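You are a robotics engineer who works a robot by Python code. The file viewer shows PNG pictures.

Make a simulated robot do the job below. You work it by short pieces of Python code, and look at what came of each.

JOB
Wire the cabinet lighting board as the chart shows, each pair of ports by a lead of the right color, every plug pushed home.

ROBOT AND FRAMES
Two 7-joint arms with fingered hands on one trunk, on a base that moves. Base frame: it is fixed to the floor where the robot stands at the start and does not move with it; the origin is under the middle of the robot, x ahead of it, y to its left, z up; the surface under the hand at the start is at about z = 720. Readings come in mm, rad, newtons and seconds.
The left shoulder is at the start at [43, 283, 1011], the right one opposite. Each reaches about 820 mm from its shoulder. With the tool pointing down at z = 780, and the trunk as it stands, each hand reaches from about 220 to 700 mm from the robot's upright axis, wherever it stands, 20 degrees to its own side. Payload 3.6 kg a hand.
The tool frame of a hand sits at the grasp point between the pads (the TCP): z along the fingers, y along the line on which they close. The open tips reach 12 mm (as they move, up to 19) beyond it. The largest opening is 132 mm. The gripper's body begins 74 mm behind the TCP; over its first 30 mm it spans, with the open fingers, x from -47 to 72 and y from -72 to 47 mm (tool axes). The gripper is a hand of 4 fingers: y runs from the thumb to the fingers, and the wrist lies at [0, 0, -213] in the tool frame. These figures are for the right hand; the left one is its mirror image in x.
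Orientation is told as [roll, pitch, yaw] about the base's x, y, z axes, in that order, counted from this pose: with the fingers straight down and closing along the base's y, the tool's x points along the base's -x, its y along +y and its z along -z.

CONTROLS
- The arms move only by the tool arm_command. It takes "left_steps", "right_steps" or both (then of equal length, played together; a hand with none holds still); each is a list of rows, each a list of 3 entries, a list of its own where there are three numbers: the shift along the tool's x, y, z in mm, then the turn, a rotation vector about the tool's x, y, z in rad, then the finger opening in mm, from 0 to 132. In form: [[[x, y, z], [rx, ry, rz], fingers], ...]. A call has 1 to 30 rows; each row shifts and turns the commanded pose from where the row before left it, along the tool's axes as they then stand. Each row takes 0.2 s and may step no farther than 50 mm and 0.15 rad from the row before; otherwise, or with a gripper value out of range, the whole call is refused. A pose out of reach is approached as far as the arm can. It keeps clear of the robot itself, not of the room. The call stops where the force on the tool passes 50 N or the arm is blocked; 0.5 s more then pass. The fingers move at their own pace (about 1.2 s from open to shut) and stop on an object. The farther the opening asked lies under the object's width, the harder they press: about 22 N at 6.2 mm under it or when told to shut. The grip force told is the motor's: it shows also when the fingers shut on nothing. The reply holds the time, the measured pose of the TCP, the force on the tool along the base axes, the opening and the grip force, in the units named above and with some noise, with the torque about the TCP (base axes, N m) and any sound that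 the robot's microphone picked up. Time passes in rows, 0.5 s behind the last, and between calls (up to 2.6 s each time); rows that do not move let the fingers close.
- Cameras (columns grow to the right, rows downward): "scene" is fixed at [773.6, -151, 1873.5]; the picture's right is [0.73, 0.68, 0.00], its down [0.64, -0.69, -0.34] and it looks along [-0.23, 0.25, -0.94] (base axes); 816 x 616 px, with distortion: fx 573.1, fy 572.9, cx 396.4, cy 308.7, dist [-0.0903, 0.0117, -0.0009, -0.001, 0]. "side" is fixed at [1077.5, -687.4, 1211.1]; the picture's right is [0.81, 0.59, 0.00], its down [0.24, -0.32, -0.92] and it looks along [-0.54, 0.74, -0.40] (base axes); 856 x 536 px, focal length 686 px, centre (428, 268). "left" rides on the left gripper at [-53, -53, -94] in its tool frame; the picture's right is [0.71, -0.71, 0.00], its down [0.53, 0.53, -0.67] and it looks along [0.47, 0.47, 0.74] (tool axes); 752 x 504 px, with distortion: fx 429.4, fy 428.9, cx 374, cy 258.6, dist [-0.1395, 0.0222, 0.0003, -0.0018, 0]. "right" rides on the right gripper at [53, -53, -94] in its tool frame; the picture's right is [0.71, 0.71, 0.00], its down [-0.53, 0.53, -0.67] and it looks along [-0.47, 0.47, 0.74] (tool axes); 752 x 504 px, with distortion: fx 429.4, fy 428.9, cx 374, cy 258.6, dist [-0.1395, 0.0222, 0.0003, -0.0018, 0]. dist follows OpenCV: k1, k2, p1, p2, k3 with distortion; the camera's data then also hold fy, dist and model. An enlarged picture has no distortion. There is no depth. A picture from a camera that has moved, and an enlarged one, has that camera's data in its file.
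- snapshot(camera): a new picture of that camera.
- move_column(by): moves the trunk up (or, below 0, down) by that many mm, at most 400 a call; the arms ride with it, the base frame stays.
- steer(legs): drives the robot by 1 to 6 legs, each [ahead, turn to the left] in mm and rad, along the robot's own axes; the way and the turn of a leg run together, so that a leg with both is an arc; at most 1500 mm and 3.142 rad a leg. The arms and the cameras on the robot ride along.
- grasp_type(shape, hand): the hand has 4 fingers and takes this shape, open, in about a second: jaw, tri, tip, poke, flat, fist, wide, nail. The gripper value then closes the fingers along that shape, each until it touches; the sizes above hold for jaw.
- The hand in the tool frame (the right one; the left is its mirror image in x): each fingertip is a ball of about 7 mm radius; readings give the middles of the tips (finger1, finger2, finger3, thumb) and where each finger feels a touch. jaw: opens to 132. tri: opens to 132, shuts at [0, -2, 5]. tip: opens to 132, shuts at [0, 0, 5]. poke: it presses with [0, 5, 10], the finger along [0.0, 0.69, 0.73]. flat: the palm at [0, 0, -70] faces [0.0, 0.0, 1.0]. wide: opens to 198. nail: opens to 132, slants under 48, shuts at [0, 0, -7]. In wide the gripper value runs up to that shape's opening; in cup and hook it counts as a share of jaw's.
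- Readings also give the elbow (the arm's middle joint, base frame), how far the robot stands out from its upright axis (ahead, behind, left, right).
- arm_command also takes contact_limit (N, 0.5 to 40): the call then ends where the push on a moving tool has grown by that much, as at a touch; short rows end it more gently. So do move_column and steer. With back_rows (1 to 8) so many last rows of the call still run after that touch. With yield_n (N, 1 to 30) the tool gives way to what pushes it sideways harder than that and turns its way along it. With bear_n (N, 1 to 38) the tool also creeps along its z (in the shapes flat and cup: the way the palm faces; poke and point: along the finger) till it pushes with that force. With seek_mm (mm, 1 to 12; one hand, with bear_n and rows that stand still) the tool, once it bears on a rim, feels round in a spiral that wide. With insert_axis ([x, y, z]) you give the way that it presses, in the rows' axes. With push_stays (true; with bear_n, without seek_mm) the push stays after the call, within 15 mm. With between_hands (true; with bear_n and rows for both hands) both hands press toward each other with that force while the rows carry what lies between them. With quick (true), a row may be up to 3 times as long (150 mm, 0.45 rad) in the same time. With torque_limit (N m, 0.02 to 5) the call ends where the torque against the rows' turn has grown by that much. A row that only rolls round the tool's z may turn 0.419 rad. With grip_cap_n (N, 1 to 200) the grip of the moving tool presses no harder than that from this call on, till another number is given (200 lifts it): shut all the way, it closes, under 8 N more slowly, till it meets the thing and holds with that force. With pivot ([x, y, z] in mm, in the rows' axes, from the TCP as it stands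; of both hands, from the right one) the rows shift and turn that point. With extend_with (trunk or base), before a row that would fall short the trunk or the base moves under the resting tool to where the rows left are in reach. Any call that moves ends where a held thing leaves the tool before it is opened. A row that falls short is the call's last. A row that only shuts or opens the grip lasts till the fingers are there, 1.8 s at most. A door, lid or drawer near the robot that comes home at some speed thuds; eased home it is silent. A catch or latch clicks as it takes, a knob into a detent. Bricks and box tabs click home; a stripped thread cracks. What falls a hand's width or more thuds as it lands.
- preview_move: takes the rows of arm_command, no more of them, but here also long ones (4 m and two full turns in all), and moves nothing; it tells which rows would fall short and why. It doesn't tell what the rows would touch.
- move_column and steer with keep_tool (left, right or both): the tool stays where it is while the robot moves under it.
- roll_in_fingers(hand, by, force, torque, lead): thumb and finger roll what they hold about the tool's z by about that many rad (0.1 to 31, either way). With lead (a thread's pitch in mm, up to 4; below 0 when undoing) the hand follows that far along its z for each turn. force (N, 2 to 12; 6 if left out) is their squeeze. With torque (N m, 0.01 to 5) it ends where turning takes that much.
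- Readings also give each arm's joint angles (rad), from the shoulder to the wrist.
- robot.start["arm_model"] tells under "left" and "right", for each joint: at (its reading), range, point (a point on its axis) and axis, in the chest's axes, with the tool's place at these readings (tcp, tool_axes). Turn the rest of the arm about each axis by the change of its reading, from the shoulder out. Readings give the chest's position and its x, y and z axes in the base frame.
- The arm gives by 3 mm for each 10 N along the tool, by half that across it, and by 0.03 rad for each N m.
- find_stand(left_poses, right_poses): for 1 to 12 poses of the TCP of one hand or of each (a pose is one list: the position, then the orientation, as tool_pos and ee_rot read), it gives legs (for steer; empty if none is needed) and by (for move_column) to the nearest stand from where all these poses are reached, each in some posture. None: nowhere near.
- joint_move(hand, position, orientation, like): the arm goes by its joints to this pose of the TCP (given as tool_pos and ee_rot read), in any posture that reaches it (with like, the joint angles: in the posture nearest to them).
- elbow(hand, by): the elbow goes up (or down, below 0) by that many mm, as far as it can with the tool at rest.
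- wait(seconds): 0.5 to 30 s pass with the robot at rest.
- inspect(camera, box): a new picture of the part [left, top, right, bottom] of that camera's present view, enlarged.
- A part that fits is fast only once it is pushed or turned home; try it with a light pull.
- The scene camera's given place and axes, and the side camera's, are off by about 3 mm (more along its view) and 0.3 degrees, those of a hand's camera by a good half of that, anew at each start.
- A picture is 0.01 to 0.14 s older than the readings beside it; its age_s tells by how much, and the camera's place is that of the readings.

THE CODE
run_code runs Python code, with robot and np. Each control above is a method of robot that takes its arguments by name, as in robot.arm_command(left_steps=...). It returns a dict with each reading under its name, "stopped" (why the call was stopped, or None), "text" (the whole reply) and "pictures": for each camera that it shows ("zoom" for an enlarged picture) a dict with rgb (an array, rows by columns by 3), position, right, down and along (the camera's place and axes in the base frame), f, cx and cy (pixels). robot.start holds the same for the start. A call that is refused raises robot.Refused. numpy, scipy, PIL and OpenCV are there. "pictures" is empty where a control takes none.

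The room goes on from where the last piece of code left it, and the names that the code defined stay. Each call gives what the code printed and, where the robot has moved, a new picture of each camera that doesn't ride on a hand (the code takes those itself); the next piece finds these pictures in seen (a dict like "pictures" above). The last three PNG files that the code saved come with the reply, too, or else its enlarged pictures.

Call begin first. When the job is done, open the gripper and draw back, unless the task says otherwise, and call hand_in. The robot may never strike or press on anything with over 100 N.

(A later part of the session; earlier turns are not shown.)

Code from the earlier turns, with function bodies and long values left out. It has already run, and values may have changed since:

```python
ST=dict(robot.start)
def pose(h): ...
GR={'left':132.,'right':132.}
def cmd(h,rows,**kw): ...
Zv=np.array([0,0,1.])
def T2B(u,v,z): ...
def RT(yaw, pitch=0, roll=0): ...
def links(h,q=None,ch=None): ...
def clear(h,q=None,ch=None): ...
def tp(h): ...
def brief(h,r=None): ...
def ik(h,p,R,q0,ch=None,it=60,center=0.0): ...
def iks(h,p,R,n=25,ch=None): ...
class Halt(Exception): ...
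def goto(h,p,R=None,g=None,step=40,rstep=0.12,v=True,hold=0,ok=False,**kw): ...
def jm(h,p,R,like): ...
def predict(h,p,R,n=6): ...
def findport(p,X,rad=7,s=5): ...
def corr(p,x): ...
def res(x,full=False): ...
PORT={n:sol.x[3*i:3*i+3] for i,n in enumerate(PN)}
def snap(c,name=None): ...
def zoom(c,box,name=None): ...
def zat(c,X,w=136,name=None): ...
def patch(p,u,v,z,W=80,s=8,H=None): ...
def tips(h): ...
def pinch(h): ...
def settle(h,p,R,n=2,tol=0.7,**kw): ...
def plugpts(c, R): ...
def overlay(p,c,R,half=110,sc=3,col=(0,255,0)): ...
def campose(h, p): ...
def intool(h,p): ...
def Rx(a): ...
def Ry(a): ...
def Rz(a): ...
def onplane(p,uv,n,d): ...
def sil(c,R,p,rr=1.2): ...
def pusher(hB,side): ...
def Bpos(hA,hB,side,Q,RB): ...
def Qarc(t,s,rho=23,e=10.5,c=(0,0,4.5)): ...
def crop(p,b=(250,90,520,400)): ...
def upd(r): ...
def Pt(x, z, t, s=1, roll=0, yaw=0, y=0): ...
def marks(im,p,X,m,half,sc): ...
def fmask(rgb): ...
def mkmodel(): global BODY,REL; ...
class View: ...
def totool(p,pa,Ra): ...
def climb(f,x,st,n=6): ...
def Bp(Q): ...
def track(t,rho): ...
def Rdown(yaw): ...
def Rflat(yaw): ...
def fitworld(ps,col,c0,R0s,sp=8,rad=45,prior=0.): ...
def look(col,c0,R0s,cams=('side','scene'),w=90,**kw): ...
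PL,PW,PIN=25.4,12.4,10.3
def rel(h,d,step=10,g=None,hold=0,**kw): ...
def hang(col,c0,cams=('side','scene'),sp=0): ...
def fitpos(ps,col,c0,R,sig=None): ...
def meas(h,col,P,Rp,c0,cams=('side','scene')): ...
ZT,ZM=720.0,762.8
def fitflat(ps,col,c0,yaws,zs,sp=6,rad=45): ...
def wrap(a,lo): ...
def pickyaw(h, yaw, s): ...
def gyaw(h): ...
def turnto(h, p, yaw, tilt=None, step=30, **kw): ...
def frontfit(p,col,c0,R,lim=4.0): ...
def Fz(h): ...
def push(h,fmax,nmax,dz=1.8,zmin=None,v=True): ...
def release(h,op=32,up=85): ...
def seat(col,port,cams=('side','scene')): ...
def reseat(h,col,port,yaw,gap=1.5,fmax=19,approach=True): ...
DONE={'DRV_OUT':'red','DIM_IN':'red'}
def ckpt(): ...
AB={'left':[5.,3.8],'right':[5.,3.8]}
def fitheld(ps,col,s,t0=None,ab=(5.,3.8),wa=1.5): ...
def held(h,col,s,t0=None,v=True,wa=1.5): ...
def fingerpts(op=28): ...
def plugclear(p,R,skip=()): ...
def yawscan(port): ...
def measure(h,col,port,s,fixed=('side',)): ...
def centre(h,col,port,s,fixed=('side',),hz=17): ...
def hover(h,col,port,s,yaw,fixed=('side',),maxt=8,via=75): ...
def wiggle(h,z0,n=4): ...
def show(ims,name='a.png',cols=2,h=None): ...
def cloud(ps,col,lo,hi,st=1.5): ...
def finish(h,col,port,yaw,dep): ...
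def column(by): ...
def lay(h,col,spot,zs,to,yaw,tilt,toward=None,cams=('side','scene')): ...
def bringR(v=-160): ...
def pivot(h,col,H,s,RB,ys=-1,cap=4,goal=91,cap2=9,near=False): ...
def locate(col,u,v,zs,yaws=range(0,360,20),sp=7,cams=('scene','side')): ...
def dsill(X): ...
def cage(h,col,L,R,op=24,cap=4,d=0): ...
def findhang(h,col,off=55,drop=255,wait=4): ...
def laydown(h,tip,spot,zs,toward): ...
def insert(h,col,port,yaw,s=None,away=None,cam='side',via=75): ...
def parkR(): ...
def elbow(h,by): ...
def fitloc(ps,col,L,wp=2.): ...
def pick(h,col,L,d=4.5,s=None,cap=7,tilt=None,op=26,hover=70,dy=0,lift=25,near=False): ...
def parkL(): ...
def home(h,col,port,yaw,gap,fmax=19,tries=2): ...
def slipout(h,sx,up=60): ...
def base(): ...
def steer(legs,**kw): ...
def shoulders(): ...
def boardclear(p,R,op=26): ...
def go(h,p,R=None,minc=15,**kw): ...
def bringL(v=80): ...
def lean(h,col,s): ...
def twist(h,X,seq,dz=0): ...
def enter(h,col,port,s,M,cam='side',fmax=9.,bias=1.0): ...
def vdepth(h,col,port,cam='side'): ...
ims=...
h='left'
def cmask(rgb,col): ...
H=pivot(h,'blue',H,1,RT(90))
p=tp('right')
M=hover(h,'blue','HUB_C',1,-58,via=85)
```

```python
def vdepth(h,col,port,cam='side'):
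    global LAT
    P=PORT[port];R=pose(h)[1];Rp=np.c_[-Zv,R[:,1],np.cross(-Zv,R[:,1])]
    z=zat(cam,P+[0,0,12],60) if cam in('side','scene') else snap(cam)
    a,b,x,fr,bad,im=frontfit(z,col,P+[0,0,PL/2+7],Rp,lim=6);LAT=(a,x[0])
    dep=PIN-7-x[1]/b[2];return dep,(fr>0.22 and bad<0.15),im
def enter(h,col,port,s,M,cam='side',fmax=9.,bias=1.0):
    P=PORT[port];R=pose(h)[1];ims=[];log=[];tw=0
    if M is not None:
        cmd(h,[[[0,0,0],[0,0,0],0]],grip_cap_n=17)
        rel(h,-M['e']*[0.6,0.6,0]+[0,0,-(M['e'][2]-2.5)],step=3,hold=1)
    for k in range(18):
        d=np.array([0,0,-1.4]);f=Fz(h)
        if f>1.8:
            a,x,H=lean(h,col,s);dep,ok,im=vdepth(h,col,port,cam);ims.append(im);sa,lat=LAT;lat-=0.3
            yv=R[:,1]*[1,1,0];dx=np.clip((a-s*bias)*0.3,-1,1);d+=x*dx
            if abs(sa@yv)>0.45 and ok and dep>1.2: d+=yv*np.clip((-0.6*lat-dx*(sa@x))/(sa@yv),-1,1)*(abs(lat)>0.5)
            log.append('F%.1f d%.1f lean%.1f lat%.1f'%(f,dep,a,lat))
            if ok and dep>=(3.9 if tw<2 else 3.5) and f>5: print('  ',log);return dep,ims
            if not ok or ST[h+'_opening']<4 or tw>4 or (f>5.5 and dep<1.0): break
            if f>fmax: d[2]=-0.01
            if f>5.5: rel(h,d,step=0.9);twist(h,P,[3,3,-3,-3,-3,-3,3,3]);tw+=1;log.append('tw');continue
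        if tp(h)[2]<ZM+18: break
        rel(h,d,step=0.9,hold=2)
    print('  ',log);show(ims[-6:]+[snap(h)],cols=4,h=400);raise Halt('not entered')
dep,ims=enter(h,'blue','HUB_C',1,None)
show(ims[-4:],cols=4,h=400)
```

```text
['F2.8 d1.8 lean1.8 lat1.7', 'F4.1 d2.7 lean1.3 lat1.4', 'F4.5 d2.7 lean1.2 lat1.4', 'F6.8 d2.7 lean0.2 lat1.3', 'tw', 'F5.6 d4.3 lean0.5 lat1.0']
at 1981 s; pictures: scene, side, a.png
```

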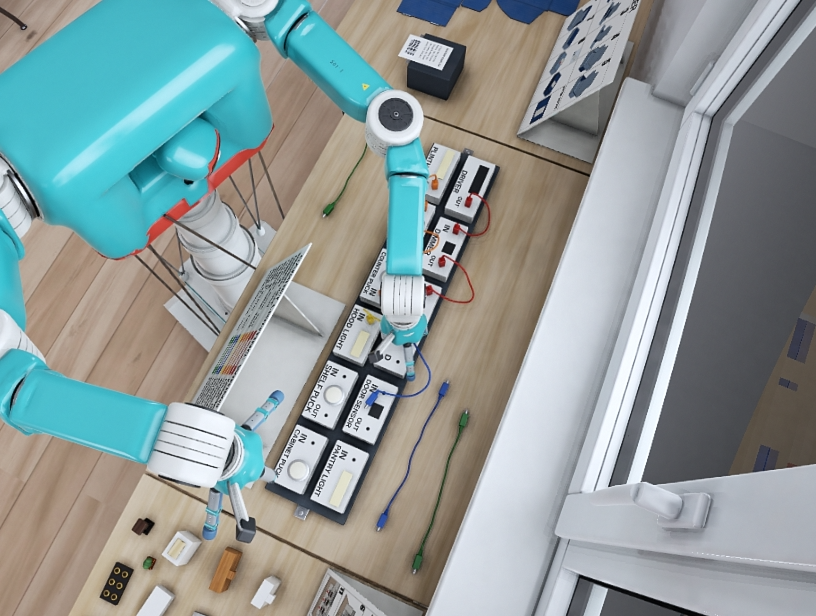

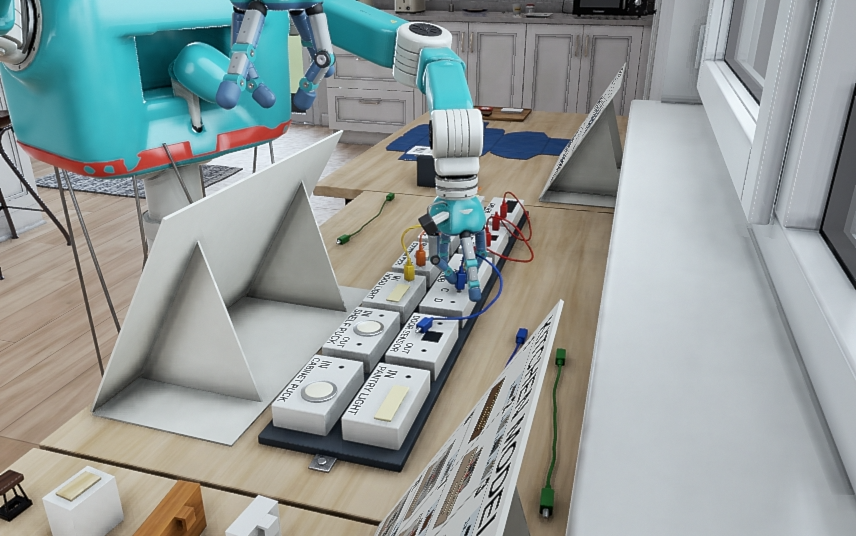

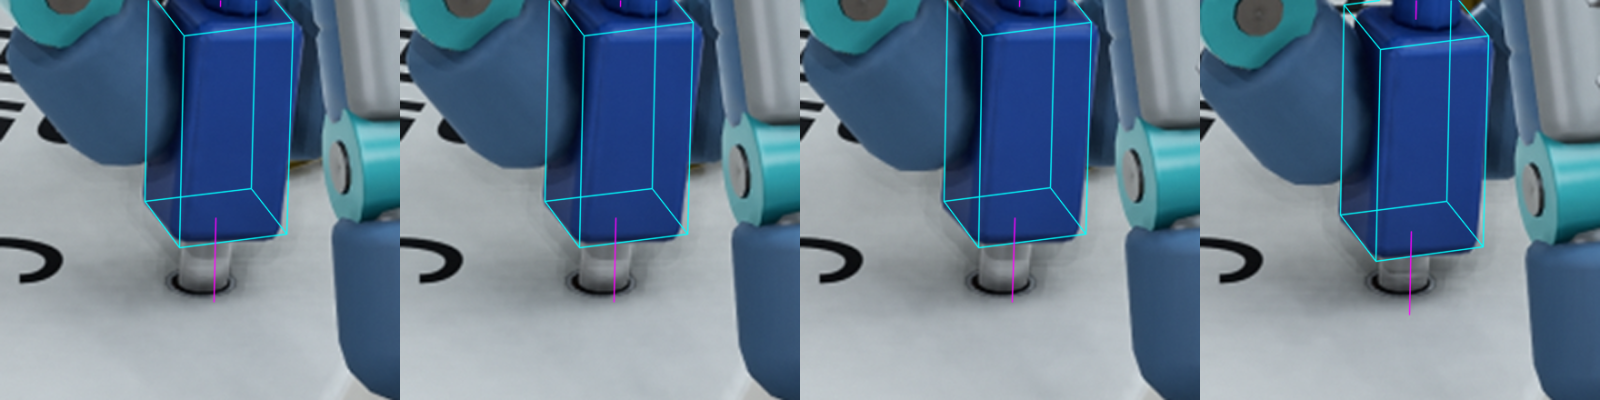

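```python
release(h,op=24,up=3);home(h,'blue','HUB_C',-58,max(0,PIN-dep))
i0=[snap(h),zat('side',PORT['HUB_C']+[0,0,30],200)]
r=rel(h,[0,0,140],step=4,contact_limit=2.5);assert not r['stopped']
go(h,T2B(480,280,1000),None,v=False)
ims=[]
for n in('HUB_C','HUB_B','HOOD_IN'): ims+=seat(DONE[n],n)[1]
L=locate('blue',545,-232,ZM)
show(i0+ims+L['ims']+[zat('scene',T2B(550,-160,800),170)],cols=4,h=400)
```

```text
regrip [-0.3 -0.6 27.7] [0.1 0.7 4.8] [-0.5 -0.1 -0.3]
  push 27.4/0.7 27.2/3.5 27.7/6.4 27.2/9.6 22.3/7.2 23.3/8.4 21.7/9.9 21.3/12.3 20.0/14.6 19.6/17.5 19.7/20.3 F [-1.8  0.3 20.3] T [0.01, 0.02, 0.04]
HUB_C blue gap 0.3 yaw 34 score 652
HUB_B yellow gap 0.4 yaw 56 score 555
HOOD_IN yellow gap 0.2 yaw 60 score 683
flat [ 546.9 -231.2  769. ] yaw 257.1 753
  clear [(-20, 42), (-10, 28), (0, 18), (10, 18), (20, 26)]
at 2016 s; pictures: scene, side, a.png
```

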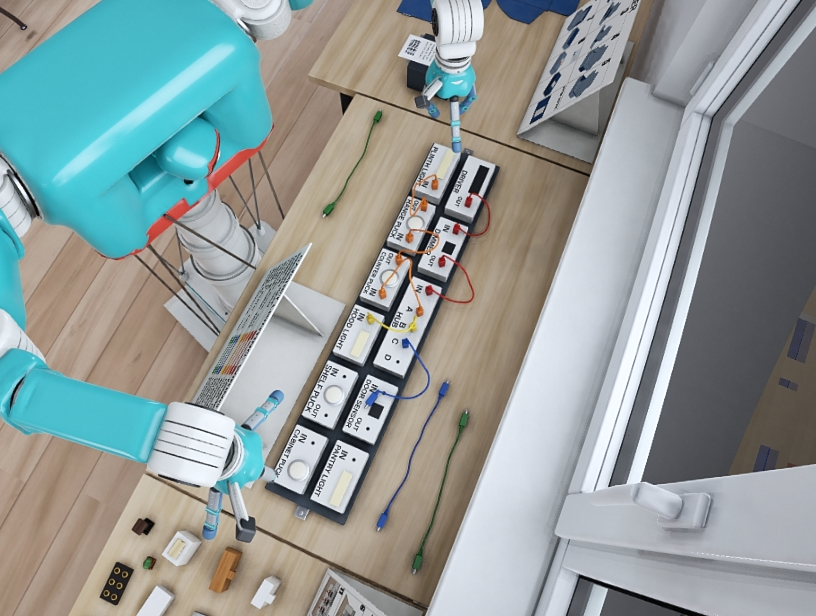

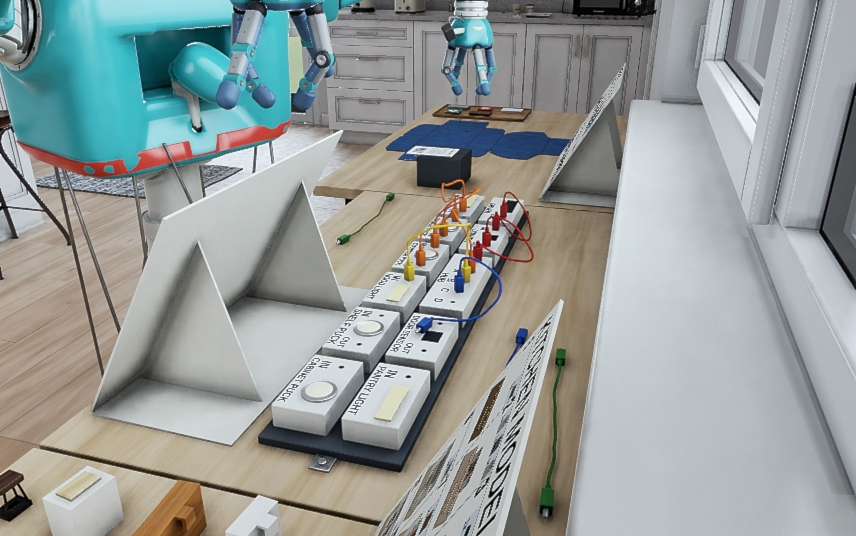

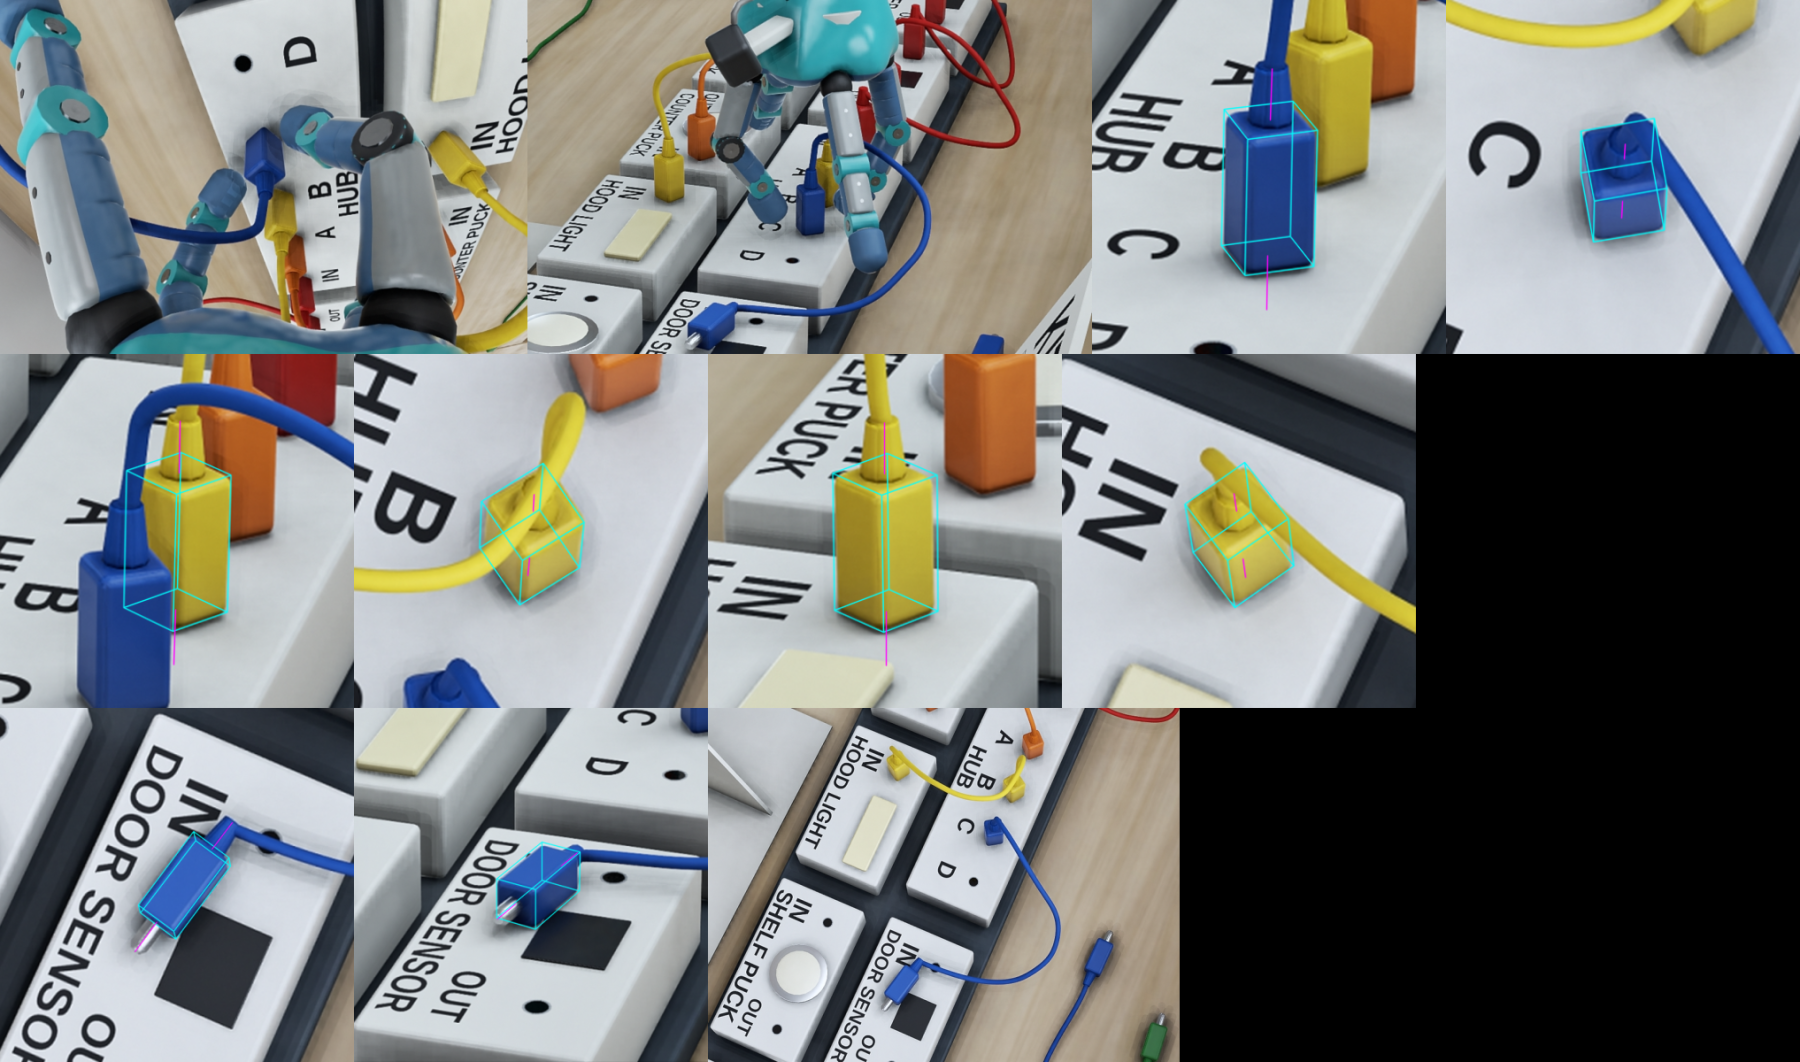

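```python
go('right',T2B(400,-470,1120),None,v=False)
steer([[0,19.2]]);b=base();steer([[34-b[0],0]]);print(shoulders())
h='right';brief(h)
turnto(h,T2B(548,-260,980),-103)
H=pick(h,'blue',L,d=5.5,op=22,hover=90,lift=20);brief(h)
show(H['ims']+[snap(h)],cols=3,h=420)
```

```text
base [-0.3 -8.7 -0.3] None None
base [33.2 -5.3 -0.4] None None
[array([  80.,  272., 1148.]), array([  77., -282., 1160.])]
r [ 568.6 -325.2 1121.9] rpy [  0.1   0.2 109.1] F [-1.4  0.4 -0.2] op 18.5 gf 0.1 clr 220 245 q [ 1.9  1.1 -1.5  1.2  1.9 -1.7 -2.9]  
  clearance to plugs 14
  loc [ 548.5 -232.2  769. ] yaw 257.5 331
  loc [ 547.4 -234.2  769. ] yaw 257.7 378
  touch at 11.9 held [ 4.2  3.1  2.4  0.2 -0.1  0.4] tip [-27.    0.    4.7] 340 op 8.4
r [ 549.1 -230.3  795.2] rpy [  -0.2    0.2 -102.7] F [-0.1  0.8 -0.4] op 8.4 gf 6.5 clr 95 180 q [ 1.6  0.7 -2.   1.4  1.9 -0.9  1.1]
at 2038 s; pictures: scene, side, a.png
```

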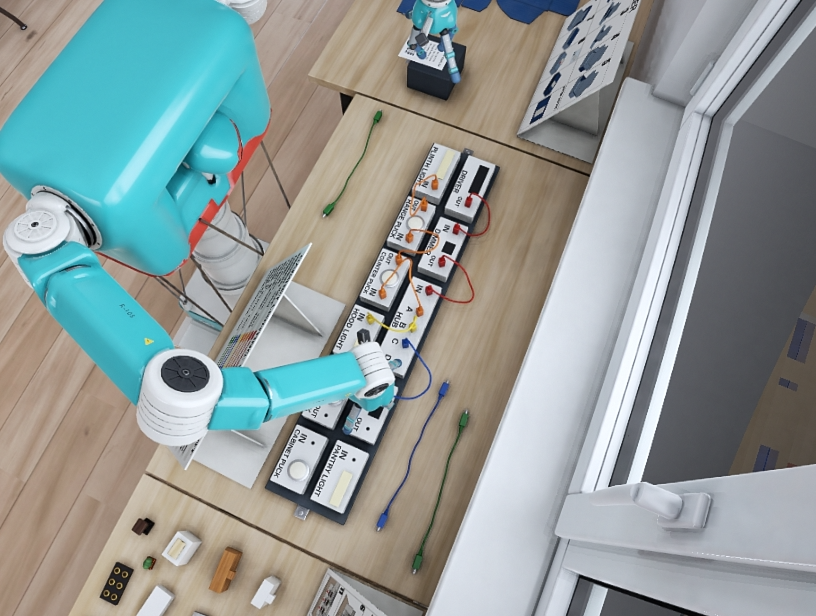

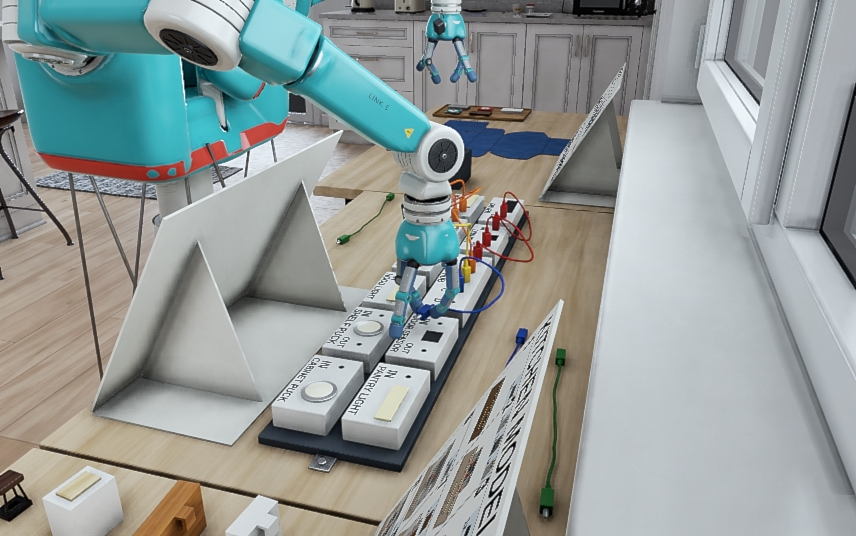

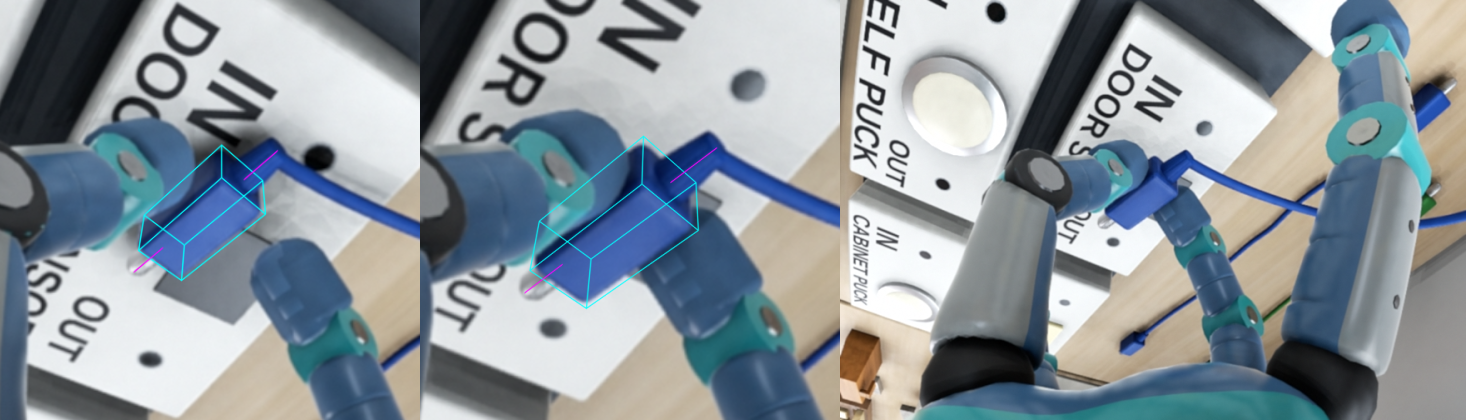

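```python
AB[h]=[5.0,3.4]
rel(h,[0,0,70],step=10)
turnto(h,T2B(525,-175,918),0,Rx(-40),step=15);brief(h)
H=held(h,'blue',-1);i0=[zat('side',T2B(530,-140,850),260)]
GR['left']=20;turnto('left',T2B(500,130,1000),90);go('left',T2B(540,20,975),None,v=False)
H=pivot(h,'blue',H,-1,RT(90),ys=1);parkL();yawscan('SHF_IN')
show(H['seq']+i0+[zat('side',T2B(530,-140,850),260)],cols=5,h=330)
```

```text
r [ 526.2 -174.9  919.6] rpy [40.4 -0.2 -0.5] F [-0.5  0.6 -1. ] op 8.3 gf 6.9 clr 76 205 q [ 1.3  1.1 -1.4  1.6  2.2 -0.9 -1. ]  
held [ 4.2  3.1  4.1  0.6 -0.9 -0. ] tip [-26.9   0.6   5.5] 319 op 8.3
l [555.4 -82.7 928.9] rpy [-0.1  0.  90.3] F [ 0.3  0.6 -0.3] op 21.0 gf 0.0 clr 137 156 q [ 1.7 -0.  -1.4  0.6 -1.5  1.5  1. ]  SHORT
Traceback (most recent call last):
  File "code170", line 6, in <module>
    H=pivot(h,'blue',H,-1,RT(90),ys=1);parkL();yawscan('SHF_IN')
  File "code83", line 12, in pivot
    go(b,Bq(q0),RB,step=10,v=False,contact_limit=6)
    ~~^^^^^^^^^^^^^^^^^^^^^^^^^^^^^^^^^^^^^^^^^^^^^
  File "code142", line 7, in go
    return goto(h,p,R,**kw)
  File "code18", line 13, in goto
    if bad: raise Halt(r['text'][-500:])
            ^^^^^^^^^^^^^^^^^^^^^^^^^^^^
Halt: -0.1, -10.3, 4.3]]
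right_touch: [-, [-0.4, 7.3, 5.1], -, [0.1, -6.1, 5.1]]
right_joint angles: [1.337, 1.096, -1.412, 1.644, 2.201, -0.871, -1.044]
right_elbow: [458.9, -360.2, 1152.6]
left joints allow a turn about the tool's z of: [3.84, -0.524]
trunk travel left (down, up): [-412.0, 263.0]
robot x, y, heading: [33.0, 6.2, 0.337]
stands out: [602.0, 253.0, 357.0, 560.0]
chest position: [40.6, 7.3, 1133.3]
chest axes: [[0.9432, 0.3306, -0.0343], [-0.3308, 0.9437, 0.0], [0.0324, 0.0113, 0.9994]]
at 2055 s; pictures: scene, side, 2293_zoom.png
```

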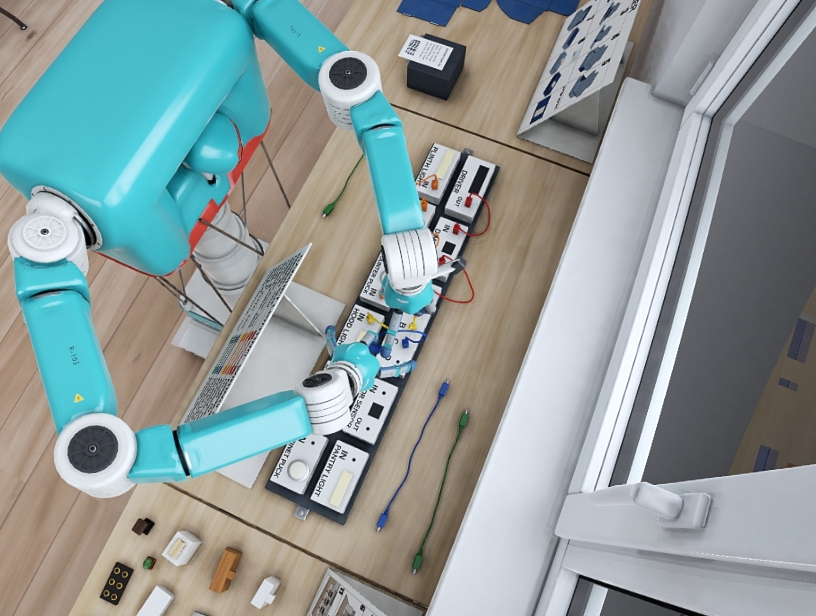

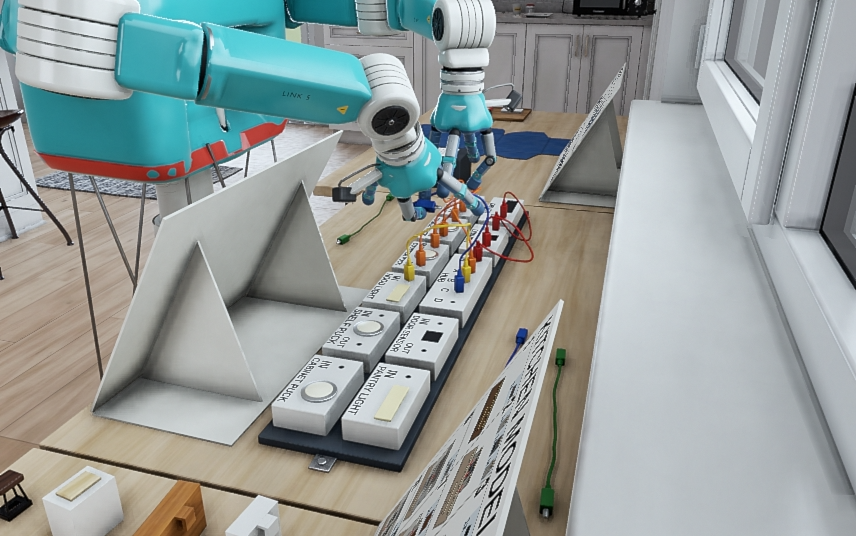

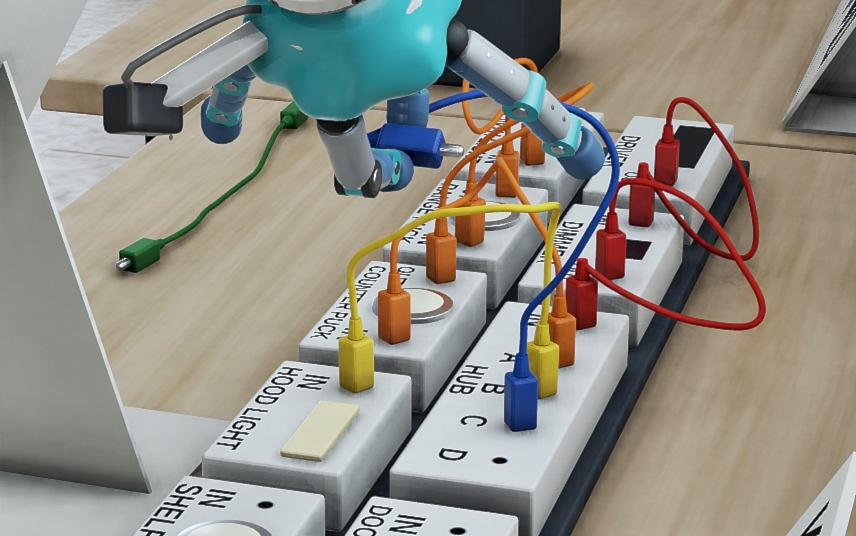

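```python
pa,Ra=pose(h);rel('left',Ra[:,1]*70+[0,0,10],step=12)
rel(h,T2B(-14,22,0),step=6);brief(h);brief('left')
show([snap(h),snap('left'),zat('side',T2B(530,-120,880),220),zat('scene',T2B(530,-120,880),160)],cols=2,h=500)
```

```text
r [ 511.1 -151.9  919.7] rpy [40.4 -0.1 -0.5] F [ 0.5 -0.1  0.4] op 8.3 gf 7.1 clr 64 217 q [ 1.4  1.1 -1.4  1.7  2.1 -0.8 -1. ]  
l [556.4 -30.2 983.7] rpy [-0.1  0.  90.3] F [-0.  -0.4  0.6] op 21.0 gf 0.2 clr 144 182 q [ 1.7  0.2 -1.3  0.9 -1.5  1.6  1.1]
at 2058 s; pictures: scene, side, a.png
```

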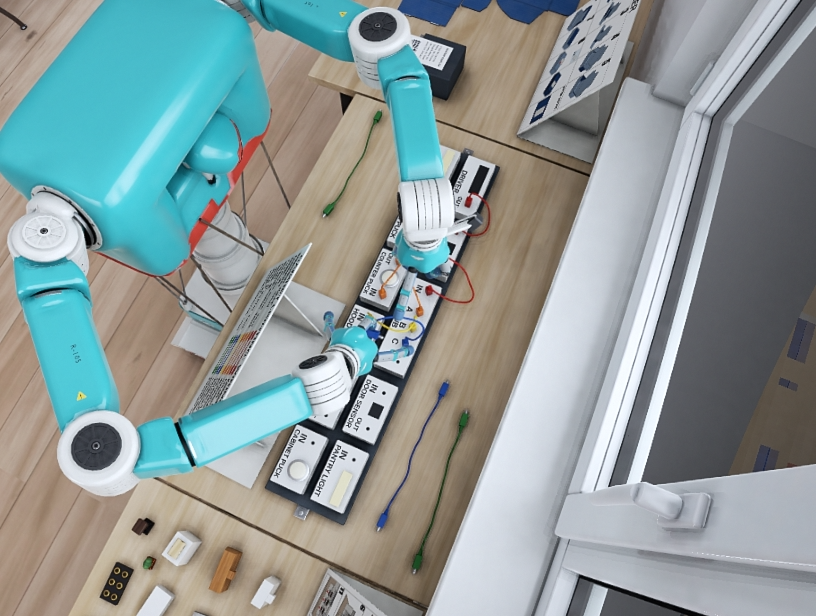

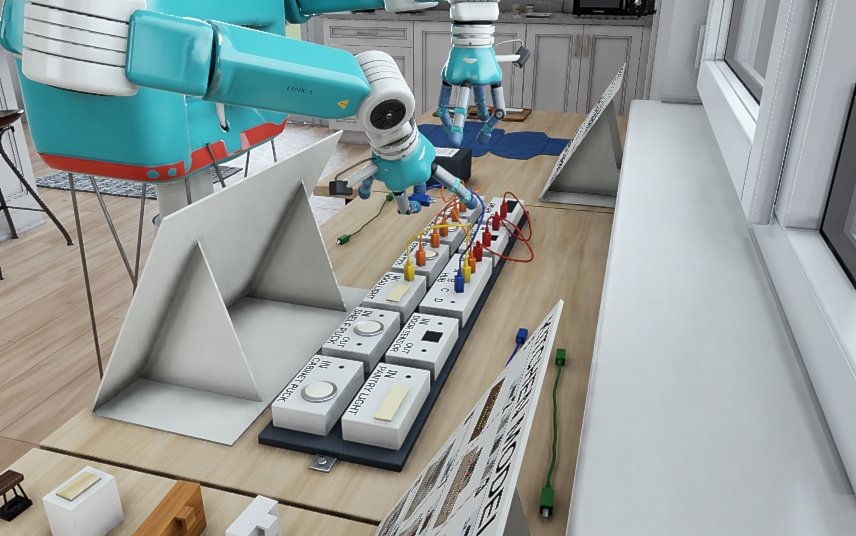

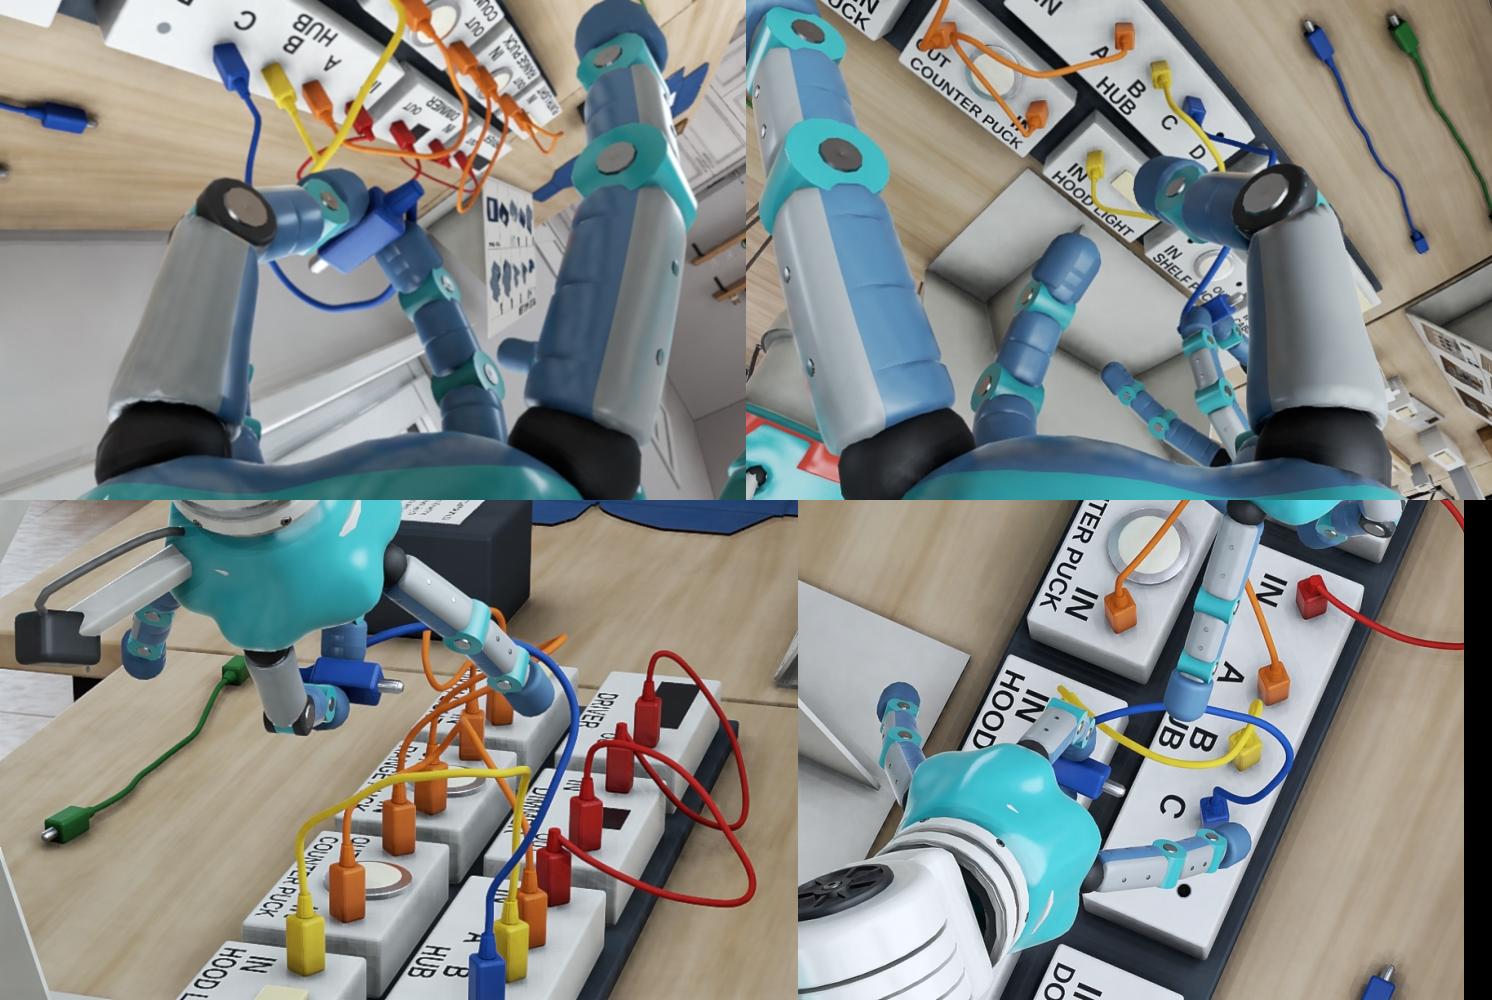

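```python
go('left',T2B(520,120,1000),None,v=False)
go(h,T2B(535,-170,910),RT(-20),step=12,v=False)
turnto(h,T2B(535,-165,915),-180,Rx(40),step=12);brief(h)
H=held(h,'blue',-1)
show([snap(h),zat('side',T2B(530,-120,880),260),zat('scene',T2B(530,-120,880),160)],cols=3,h=420)
```

```text
r [ 536.2 -164.4  914.9] rpy [-40.2   0.1 179.9] F [ 0.1 -0.3  0.6] op 8.2 gf 7.1 clr 115 174 q [ 1.6  1.  -1.7  1.6  2.5 -0.8  1.9]  
held [ 4.   3.5  1.9  0.4 -1.   0. ] tip [-26.9   0.4   4.9] 335 op 8.2
at 2068 s; pictures: scene, side, a.png
```

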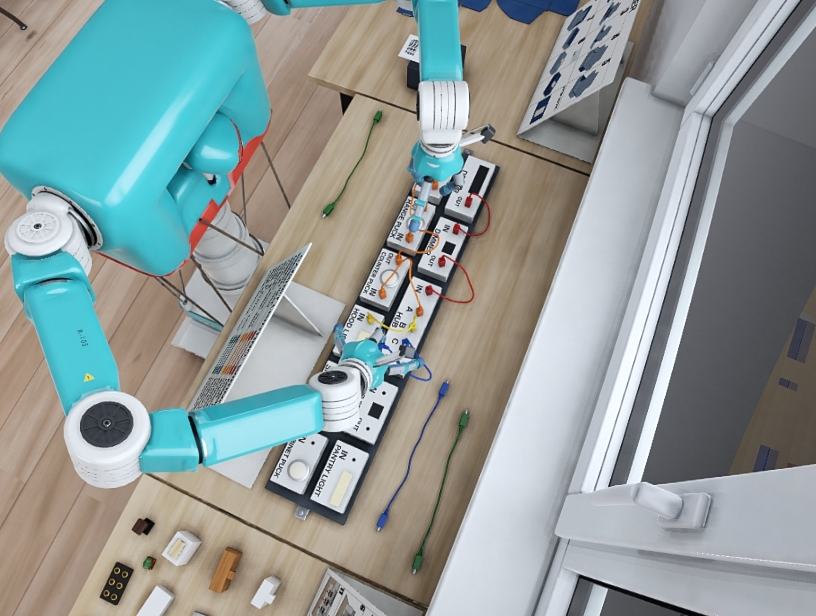

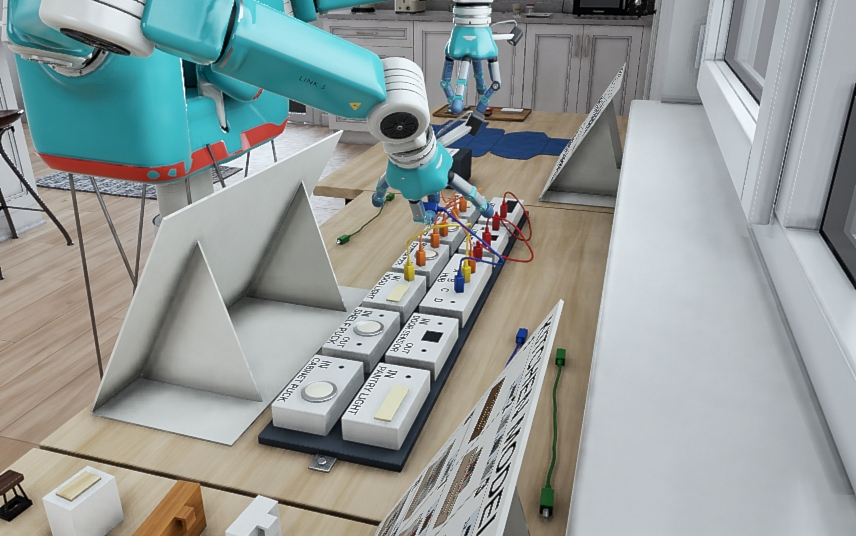

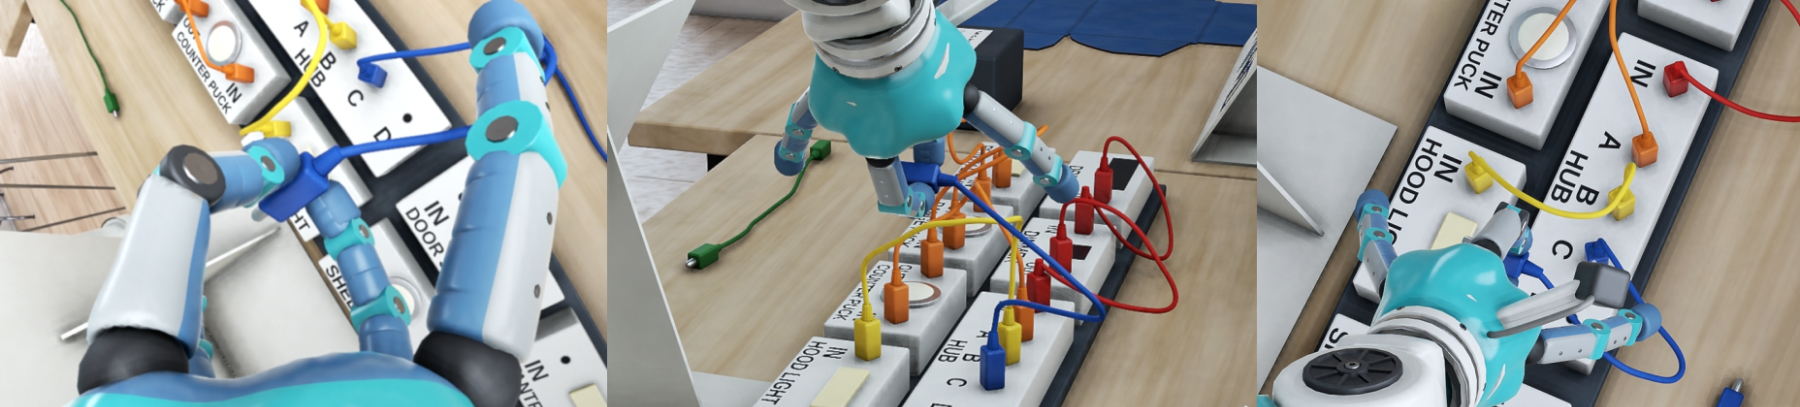

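```python
go('left',T2B(510,20,985),RT(90),v=False)
H=pivot(h,'blue',H,-1,RT(90),ys=-1);parkL();yawscan('SHF_IN')
for y in(-70,-90,-110,-130): print(y,[predict(h,PORT['SHF_IN']+[0,0,z],RT(y))[0] for z in(25,60,90)])
show(H['seq']+[zat('side',T2B(530,-140,850),260)],cols=5,h=330)
```

```text
pivot 4:3(1N) 21:9(0N) 38:28(1N) 55:49(1N) 72:77(1N) 80:84(1N) 84:92(1N)
held [ 3.8  3.2 88.9  0.3  3.5  0.2] tip [ 2.7  0.3 27.3] 276 op 6.9
SHF_IN -90:14 -80:19 -70:32 -60:47 -50:63 -40:72 -30:71 -20:66 -10:63 0:62 10:63 20:57 30:42 40:30 50:25 60:28 70:31 80:19
-70 [[50, 189], [32, 190], [17, 192]]
-90 [[56, 186], [47, 188], [32, 190]]
-110 [[57, 184], [63, 186], [54, 187]]
-130 [[58, 182], [63, 183], [63, 185]]
at 2089 s; pictures: scene, side, a.png
```

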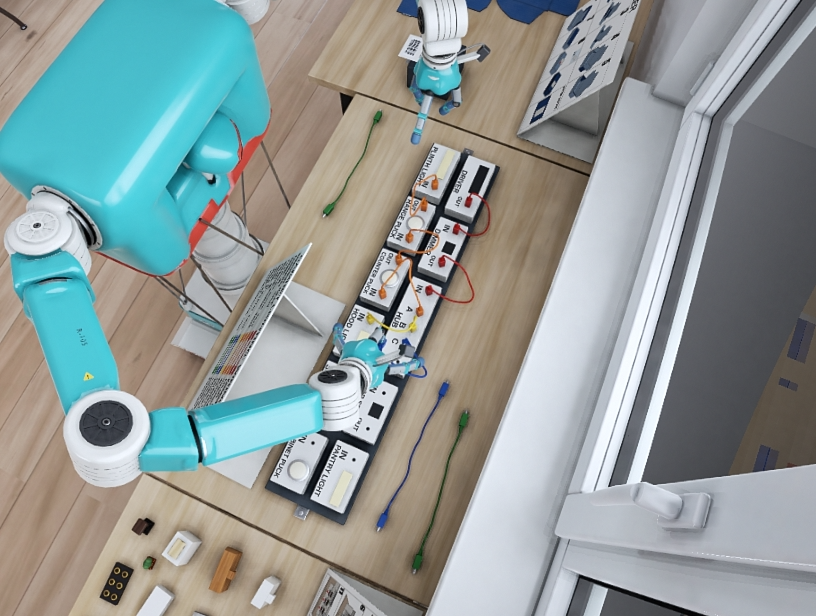

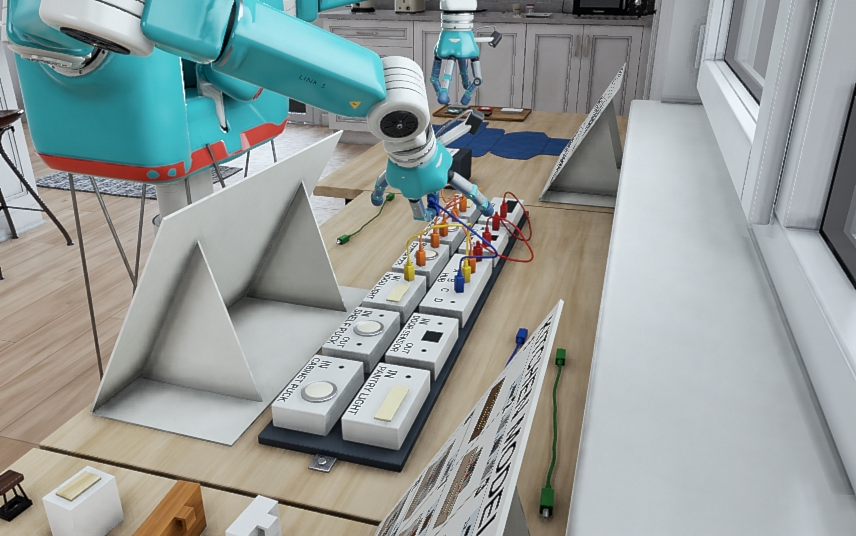

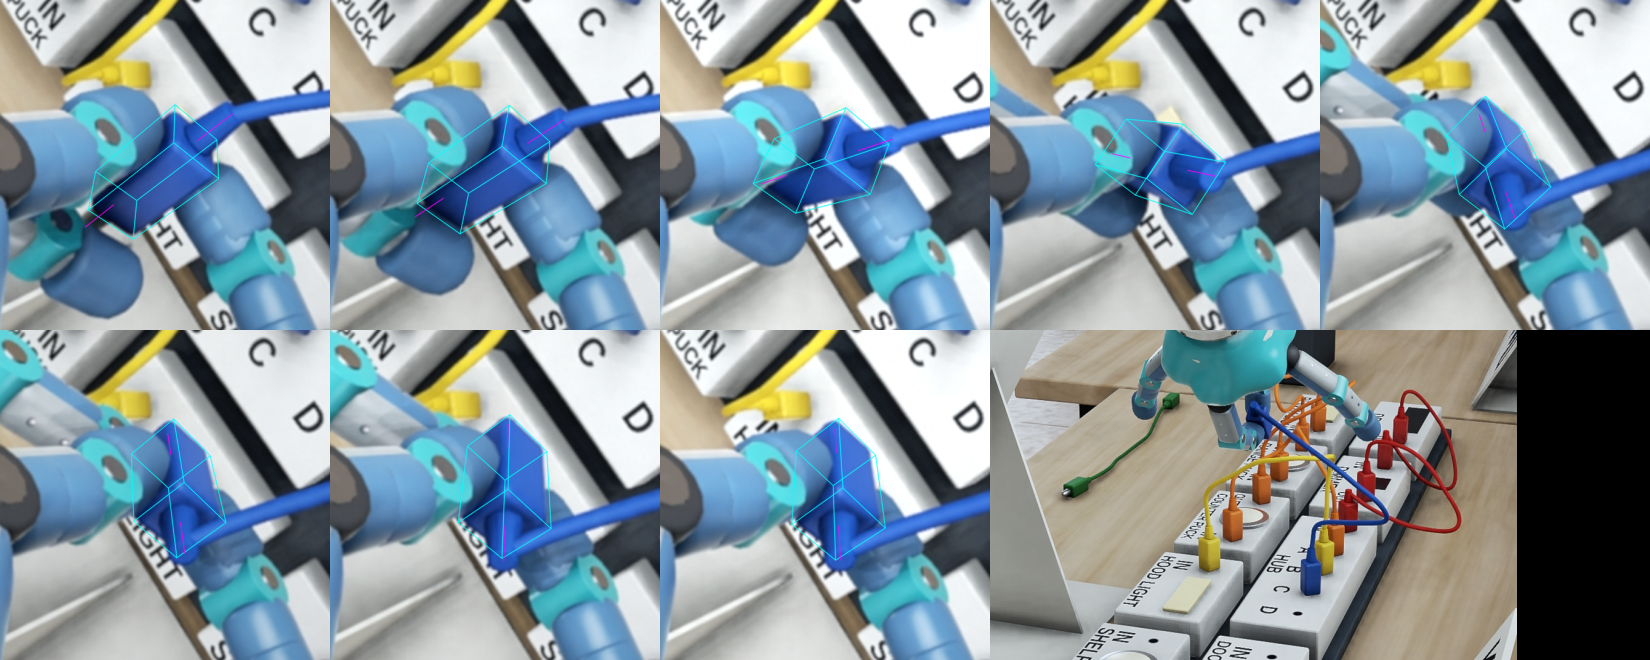

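```python
AB[h]=[4.8,3.2]
go(h,T2B(530,-190,885),RT(-170),step=10,v=False)
turnto(h,T2B(525,-200,865),-68,step=10);brief(h)
go(h,T2B(490,-210,835),None,step=8)
M=hover(h,'blue','SHF_IN',-1,-68,via=35);brief(h)
show(M['ims']+[snap(h),zat('side',PORT['SHF_IN']+[0,0,40],260)],cols=2,h=450)
```

```text
r [ 524.  -198.6  865.4] rpy [  0.1  -0.1 -67.9] F [-0.8  0.2  0.9] op 6.8 gf 9.1 clr 54 204 q [ 1.7  0.8 -1.9  1.6  1.9 -1.   0.6]  
  elbow up 35 -> 35
r [ 491.  -210.3  832.5] rpy [ -0.1  -0.1 -67.7] F [-0.8 -0.1 -0.2] op 6.8 gf 8.8 clr 36 238 q [ 2.   0.7 -2.4  1.7  2.1 -0.6  0.6]  
  elbow up 31 -> 31
  elbow up 33 -> 32
  e [ 0.5 -0.2 17.2] | pose [ 0.9 -0.1 17.6] hand 0.3 side [-0.9 -6. ] 0.03 0.40 (rejected) | [ 4.   3.3 87.9] ax [ 1. -0.]
r [ 479.9 -213.7  808.2] rpy [  0.5   1.7 -67.9] F [-0.5 -0.8  0.4] op 6.8 gf 9.2 clr 38 249 q [ 2.   0.6 -2.5  1.7  2.3 -0.5  0.4]
at 2101 s; pictures: scene, side, a.png
```

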